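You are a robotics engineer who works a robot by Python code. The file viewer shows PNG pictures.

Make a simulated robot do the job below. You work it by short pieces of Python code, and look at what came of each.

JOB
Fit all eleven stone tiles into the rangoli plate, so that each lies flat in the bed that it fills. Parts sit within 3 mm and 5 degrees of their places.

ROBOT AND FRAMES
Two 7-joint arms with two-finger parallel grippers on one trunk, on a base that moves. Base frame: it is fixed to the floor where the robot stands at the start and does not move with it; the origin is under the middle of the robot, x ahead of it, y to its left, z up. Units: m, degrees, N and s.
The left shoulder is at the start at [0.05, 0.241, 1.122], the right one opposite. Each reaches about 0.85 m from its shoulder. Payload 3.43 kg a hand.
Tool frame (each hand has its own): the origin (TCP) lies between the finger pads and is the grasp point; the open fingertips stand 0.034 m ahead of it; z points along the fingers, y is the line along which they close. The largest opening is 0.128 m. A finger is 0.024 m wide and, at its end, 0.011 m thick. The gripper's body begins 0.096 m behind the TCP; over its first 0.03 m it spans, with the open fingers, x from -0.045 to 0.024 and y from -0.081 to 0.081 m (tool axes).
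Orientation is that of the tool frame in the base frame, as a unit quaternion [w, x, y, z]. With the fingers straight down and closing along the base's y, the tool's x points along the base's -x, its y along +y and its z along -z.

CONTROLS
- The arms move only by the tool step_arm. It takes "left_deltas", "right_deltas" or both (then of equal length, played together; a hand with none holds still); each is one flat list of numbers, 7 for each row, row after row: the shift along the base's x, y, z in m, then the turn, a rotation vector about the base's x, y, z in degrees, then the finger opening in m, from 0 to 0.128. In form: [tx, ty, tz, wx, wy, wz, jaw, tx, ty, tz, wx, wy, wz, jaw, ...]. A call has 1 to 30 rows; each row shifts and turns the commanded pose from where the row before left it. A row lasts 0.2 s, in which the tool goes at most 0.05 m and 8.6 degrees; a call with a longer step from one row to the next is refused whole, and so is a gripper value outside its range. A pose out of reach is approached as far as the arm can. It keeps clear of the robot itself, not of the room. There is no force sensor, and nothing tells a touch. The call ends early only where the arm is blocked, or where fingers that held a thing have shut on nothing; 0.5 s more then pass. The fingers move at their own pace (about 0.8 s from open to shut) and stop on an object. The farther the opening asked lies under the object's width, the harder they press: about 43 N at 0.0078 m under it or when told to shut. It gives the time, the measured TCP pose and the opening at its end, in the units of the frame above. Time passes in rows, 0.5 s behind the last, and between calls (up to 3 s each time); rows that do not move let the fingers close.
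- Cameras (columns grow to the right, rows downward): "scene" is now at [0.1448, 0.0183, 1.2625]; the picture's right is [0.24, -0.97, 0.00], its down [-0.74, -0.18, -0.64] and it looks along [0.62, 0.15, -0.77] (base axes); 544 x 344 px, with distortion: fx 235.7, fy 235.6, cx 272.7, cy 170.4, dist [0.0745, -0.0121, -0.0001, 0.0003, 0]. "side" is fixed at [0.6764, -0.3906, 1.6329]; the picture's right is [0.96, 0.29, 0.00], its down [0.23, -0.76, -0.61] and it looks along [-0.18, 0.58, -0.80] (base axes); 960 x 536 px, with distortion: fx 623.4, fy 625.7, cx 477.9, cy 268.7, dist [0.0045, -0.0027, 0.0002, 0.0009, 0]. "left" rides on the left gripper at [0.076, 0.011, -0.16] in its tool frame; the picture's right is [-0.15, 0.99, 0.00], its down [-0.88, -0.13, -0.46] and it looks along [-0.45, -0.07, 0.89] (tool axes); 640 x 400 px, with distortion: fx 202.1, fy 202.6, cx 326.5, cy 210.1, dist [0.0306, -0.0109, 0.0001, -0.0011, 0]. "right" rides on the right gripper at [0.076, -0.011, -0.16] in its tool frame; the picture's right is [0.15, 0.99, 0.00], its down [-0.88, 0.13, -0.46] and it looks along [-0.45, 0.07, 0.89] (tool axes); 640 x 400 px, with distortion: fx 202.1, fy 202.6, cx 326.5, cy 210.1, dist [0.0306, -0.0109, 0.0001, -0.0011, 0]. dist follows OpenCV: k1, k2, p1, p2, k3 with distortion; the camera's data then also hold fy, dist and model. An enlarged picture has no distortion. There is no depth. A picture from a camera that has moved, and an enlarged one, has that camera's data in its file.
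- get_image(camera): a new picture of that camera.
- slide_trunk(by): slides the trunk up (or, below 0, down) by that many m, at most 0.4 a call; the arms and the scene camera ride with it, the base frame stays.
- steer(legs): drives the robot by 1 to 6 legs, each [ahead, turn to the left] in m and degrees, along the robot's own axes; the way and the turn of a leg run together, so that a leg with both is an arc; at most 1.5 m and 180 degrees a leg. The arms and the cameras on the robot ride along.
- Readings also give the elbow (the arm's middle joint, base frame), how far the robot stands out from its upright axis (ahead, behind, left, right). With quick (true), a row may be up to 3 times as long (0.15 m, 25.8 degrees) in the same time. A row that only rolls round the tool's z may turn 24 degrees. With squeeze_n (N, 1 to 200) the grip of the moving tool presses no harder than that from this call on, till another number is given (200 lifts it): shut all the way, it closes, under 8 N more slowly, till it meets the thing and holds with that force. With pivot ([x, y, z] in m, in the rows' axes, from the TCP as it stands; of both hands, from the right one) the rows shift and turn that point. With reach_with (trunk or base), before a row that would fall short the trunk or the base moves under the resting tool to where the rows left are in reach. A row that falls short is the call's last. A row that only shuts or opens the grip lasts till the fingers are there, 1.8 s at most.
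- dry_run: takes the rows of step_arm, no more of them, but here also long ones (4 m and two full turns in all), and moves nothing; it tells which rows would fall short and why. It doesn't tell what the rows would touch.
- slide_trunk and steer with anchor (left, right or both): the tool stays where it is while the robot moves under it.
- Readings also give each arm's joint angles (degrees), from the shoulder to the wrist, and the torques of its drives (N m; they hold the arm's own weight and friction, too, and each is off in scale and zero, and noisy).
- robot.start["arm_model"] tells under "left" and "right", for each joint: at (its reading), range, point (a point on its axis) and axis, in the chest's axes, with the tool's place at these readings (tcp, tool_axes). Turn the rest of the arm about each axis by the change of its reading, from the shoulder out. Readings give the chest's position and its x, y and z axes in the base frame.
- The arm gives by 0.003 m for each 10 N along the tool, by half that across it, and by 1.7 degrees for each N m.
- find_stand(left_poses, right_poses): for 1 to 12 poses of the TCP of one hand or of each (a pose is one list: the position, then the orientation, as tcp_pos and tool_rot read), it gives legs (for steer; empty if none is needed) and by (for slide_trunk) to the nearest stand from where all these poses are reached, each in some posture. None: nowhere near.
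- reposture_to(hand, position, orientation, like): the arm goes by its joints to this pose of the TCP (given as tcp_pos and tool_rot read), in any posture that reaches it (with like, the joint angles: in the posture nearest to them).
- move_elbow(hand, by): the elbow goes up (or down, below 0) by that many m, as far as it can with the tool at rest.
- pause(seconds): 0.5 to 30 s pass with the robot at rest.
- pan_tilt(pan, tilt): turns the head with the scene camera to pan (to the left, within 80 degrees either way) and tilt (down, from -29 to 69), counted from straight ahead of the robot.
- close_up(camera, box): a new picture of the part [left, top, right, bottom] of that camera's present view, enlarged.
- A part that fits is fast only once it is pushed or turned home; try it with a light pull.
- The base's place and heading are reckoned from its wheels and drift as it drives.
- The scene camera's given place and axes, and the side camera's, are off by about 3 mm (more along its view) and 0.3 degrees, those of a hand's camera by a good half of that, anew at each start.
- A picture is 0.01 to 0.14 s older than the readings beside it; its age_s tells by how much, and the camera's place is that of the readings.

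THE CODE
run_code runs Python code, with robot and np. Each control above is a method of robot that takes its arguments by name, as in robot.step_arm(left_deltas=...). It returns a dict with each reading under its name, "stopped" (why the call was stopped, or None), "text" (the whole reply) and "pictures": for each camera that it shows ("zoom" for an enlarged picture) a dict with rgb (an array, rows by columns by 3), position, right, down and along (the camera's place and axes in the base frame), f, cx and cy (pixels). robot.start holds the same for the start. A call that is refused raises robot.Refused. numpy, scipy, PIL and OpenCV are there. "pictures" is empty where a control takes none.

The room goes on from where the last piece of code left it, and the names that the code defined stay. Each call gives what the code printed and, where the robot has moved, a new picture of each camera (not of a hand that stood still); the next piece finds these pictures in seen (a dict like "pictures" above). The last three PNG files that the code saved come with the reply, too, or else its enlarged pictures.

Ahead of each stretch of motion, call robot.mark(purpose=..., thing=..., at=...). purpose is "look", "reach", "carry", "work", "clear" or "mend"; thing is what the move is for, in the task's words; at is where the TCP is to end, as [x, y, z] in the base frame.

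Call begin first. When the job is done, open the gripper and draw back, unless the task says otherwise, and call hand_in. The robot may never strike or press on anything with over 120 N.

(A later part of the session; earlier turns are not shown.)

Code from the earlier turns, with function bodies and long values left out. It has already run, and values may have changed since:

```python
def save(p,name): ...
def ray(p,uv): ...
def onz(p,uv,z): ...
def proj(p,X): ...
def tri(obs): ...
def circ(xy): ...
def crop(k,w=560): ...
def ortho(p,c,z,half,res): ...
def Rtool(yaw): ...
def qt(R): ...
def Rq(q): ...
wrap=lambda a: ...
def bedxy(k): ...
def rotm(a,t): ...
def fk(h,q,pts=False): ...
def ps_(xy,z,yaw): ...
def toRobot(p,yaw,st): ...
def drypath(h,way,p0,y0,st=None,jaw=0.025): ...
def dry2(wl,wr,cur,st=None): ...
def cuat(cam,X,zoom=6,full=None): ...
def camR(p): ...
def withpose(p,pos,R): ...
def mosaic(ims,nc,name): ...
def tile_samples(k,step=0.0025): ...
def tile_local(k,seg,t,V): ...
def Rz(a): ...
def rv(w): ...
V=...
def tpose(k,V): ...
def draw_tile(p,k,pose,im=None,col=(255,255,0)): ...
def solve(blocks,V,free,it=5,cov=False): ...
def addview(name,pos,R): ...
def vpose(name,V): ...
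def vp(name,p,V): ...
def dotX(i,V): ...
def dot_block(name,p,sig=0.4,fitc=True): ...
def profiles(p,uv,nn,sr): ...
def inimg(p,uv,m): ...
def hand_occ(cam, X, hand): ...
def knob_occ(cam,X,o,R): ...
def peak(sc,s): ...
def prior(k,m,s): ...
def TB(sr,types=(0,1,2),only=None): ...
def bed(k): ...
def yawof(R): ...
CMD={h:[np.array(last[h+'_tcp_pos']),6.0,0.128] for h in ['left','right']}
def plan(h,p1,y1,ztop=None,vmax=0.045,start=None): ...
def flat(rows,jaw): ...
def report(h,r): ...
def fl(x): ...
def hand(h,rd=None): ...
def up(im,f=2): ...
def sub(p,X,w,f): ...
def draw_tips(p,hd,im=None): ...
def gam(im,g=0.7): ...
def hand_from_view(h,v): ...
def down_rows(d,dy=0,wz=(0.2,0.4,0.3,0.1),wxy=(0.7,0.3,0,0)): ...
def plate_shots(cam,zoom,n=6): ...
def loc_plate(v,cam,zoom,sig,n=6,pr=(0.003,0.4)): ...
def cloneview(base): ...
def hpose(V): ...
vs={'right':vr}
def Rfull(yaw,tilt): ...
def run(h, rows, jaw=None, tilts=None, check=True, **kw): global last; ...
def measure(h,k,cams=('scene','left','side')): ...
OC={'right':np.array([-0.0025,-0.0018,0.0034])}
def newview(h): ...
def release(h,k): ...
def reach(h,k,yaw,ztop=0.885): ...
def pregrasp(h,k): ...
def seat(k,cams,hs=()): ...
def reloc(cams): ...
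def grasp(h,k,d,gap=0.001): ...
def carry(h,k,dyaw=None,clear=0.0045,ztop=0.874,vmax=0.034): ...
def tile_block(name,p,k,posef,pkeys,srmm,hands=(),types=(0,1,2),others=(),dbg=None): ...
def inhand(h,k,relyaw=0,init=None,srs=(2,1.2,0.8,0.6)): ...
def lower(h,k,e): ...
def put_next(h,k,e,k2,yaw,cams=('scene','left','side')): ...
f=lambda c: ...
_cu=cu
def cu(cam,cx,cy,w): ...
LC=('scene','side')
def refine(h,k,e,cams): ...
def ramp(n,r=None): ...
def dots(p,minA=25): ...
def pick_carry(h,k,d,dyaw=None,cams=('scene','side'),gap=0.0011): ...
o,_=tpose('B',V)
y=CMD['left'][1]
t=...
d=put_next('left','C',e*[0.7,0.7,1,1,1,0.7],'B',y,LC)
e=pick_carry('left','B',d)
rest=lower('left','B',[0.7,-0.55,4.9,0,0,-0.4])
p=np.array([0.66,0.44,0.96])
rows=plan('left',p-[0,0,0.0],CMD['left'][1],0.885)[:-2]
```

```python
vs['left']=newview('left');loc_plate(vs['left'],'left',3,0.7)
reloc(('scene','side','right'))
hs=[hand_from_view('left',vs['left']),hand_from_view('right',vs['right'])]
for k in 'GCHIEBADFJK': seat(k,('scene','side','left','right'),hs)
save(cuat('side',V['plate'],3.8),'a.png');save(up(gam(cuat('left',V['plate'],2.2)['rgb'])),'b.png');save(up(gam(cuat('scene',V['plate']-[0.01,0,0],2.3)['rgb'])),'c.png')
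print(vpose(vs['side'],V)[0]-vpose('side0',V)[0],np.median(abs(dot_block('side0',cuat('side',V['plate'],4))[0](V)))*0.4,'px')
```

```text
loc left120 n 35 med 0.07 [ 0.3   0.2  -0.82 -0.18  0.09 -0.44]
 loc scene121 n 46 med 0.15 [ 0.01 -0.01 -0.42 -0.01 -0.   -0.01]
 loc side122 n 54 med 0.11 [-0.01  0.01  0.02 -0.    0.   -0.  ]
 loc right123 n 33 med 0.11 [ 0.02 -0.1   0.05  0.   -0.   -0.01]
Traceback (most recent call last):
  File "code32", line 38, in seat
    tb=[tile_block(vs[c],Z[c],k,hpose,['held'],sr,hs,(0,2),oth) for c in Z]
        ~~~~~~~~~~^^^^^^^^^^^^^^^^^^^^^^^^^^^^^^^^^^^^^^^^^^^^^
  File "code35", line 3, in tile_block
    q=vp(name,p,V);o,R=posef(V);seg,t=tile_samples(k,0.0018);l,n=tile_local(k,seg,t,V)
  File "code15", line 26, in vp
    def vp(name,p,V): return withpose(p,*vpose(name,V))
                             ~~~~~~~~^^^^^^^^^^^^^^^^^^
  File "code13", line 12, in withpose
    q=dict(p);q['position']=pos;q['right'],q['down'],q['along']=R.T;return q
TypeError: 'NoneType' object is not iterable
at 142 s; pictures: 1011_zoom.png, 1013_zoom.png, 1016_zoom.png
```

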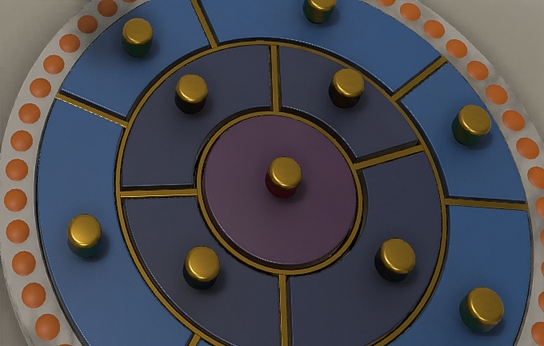

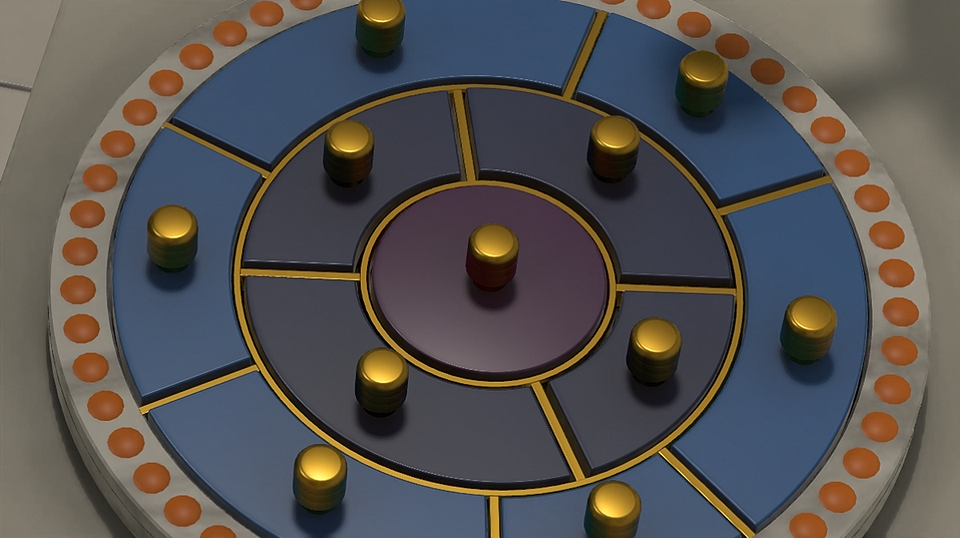

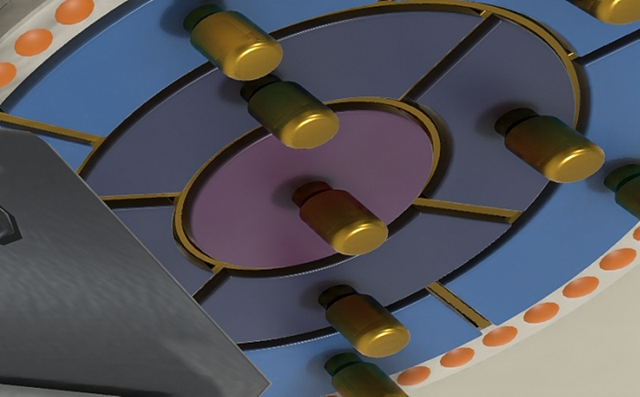

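```python
fl_=robot.get_image(camera='left')['pictures']['left']
for k in 'GCHIEBADFJK':
    cams=['scene','side','right']+(['left'] if inimg(fl_,proj(fl_,bed(k)[0]),5)[0] else [])
    seat(k,cams,hs)
save(cuat('side',V['plate'],3.8),'a.png');save(up(gam(_cu('left',215,70,230)['rgb'])),'b.png');save(up(gam(cuat('scene',V['plate']-[0.01,0,0],2.3)['rgb'])),'c.png')
p=cuat('side',V['plate'],4);print('plate now',circ(onz(vp('side0',p,V),dots(p)[:,:2],V['plate'][2])[:,:2]),'at start',V['plate'])
```

```text
seat G top - bed [ 0.32 -0.21  2.35 -0.   -0.56 -0.  ] sd [0.06 0.08 0.11 0.19 0.23 0.  ] [('scene', 70, 0.34), ('side', 71, 0.35), ('right', 26, 0.35)]
 seat C top - bed [ 0.44  0.48  1.62 -0.05 -0.28 -0.37] sd [0.05 0.03 0.05 0.2  0.14 0.07] [('scene', 132, 0.34), ('side', 133, 0.32), ('right', 37, 0.36), ('left', 108, 0.22)]
 seat H top - bed [-0.54 -0.71  2.17  0.08  0.02 -0.28] sd [0.04 0.06 0.06 0.11 0.2  0.1 ] [('scene', 108, 0.81), ('side', 120, 0.41), ('right', 112, 0.26)]
 seat I top - bed [ 0.4  -0.5   2.08  0.91 -0.86 -0.27] sd [0.05 0.05 0.08 0.19 0.15 0.09] [('scene', 134, 0.34), ('side', 148, 0.24), ('right', 58, 0.43)]
 seat E top - bed [ 0.84  0.16  1.56 -0.27 -0.44 -0.08] sd [0.05 0.05 0.08 0.18 0.37 0.13] [('scene', 82, 0.28), ('side', 110, 0.27), ('left', 73, 0.33)]
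 seat B top - bed [ 0.17  0.21  1.48 -0.43 -0.01 -0.28] sd [0.05 0.03 0.06 0.24 0.19 0.07] [('scene', 124, 0.49), ('side', 87, 0.31), ('left', 124, 0.22)]
 seat A top - bed [ 0.26 -0.52  1.81 -0.09  0.02  0.25] sd [0.05 0.08 0.05 0.09 0.08 0.08] [('scene', 92, 0.45), ('side', 171, 0.19), ('right', 141, 0.16)]
 seat D top - bed [ 0.45  0.16  2.04 -0.03  0.16 -0.06] sd [0.03 0.06 0.07 0.09 0.22 0.08] [('scene', 90, 0.17), ('side', 117, 0.49), ('right', 127, 0.29)]
 seat F top - bed [-0.44  0.21  2.4   0.23 -0.74 -0.86] sd [0.06 0.05 0.06 0.15 0.12 0.08] [('scene', 124, 0.62), ('side', 134, 0.53), ('right', 82, 0.35)]
 seat J top - bed [-0.54 -0.37  2.52  0.22  0.25  0.12] sd [0.07 0.06 0.09 0.29 0.26 0.15] [('scene', 108, 0.24), ('side', 85, 0.07)]
 seat K top - bed [-0.2  -0.53  2.1  -0.05 -0.89 -0.18] sd [0.04 0.06 0.08 0.1  0.29 0.07] [('scene', 159, 0.21), ('side', 149, 0.21), ('left', 123, 0.63)]
plate now (array([0.5897, 0.2196]), np.float64(0.11309407440685351), np.float64(4.815670367636894e-05)) at start [0.5897 0.2195 0.8023]
at 142 s; pictures: a.png, b.png, c.png
```

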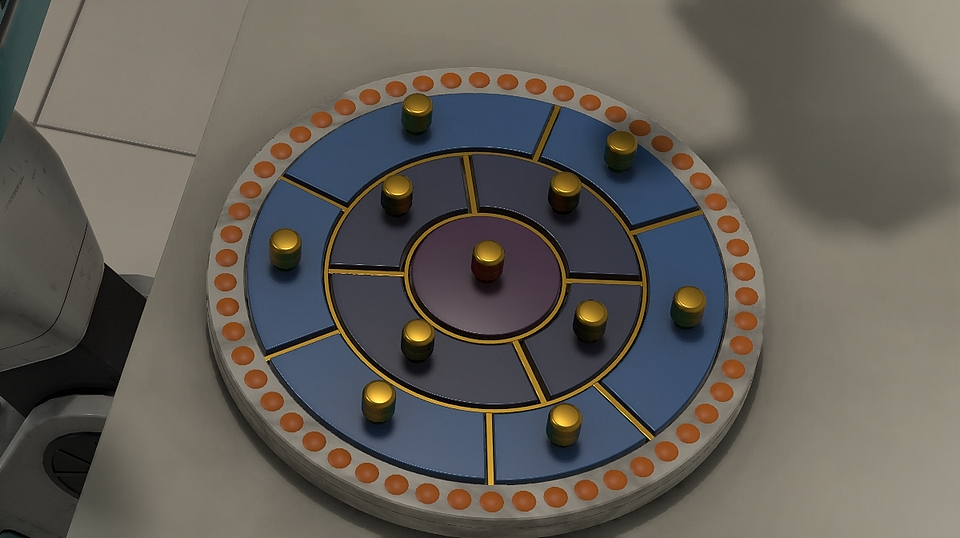

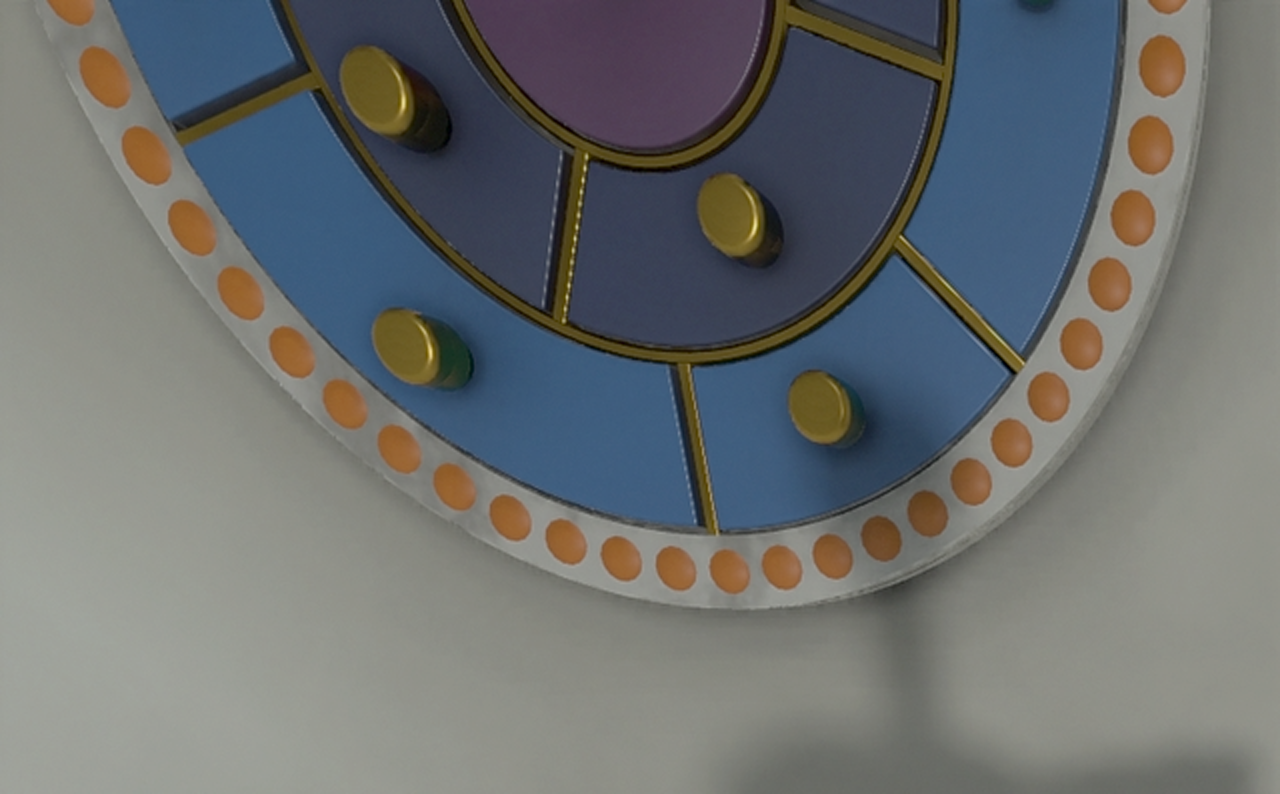

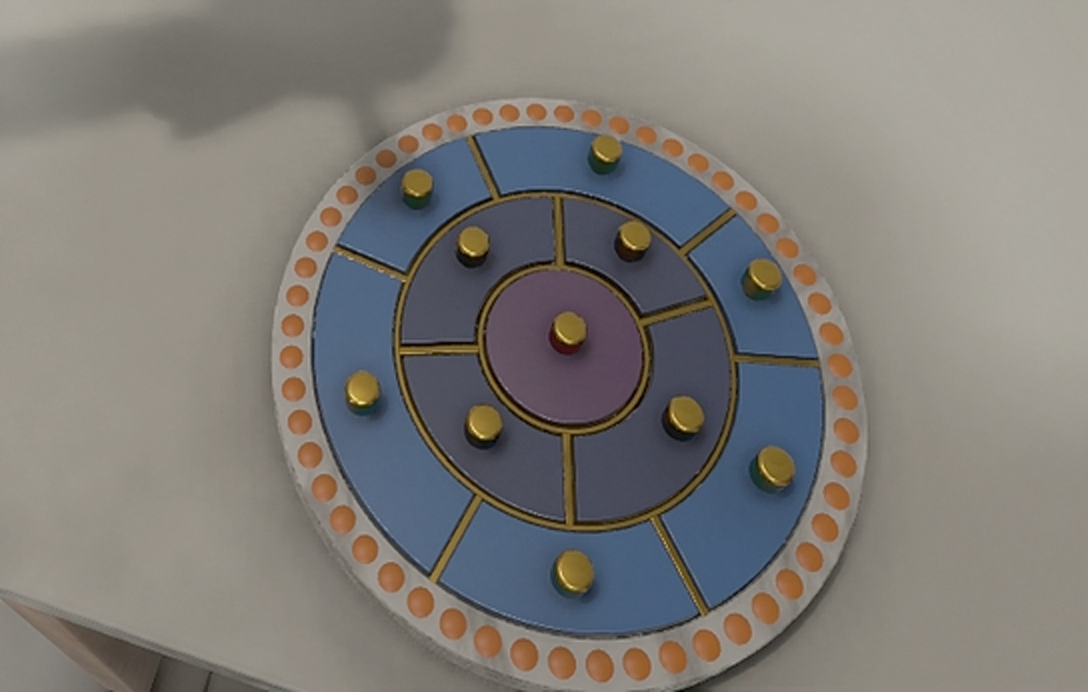

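Request:
hand_in()

```text
Handed in.
```

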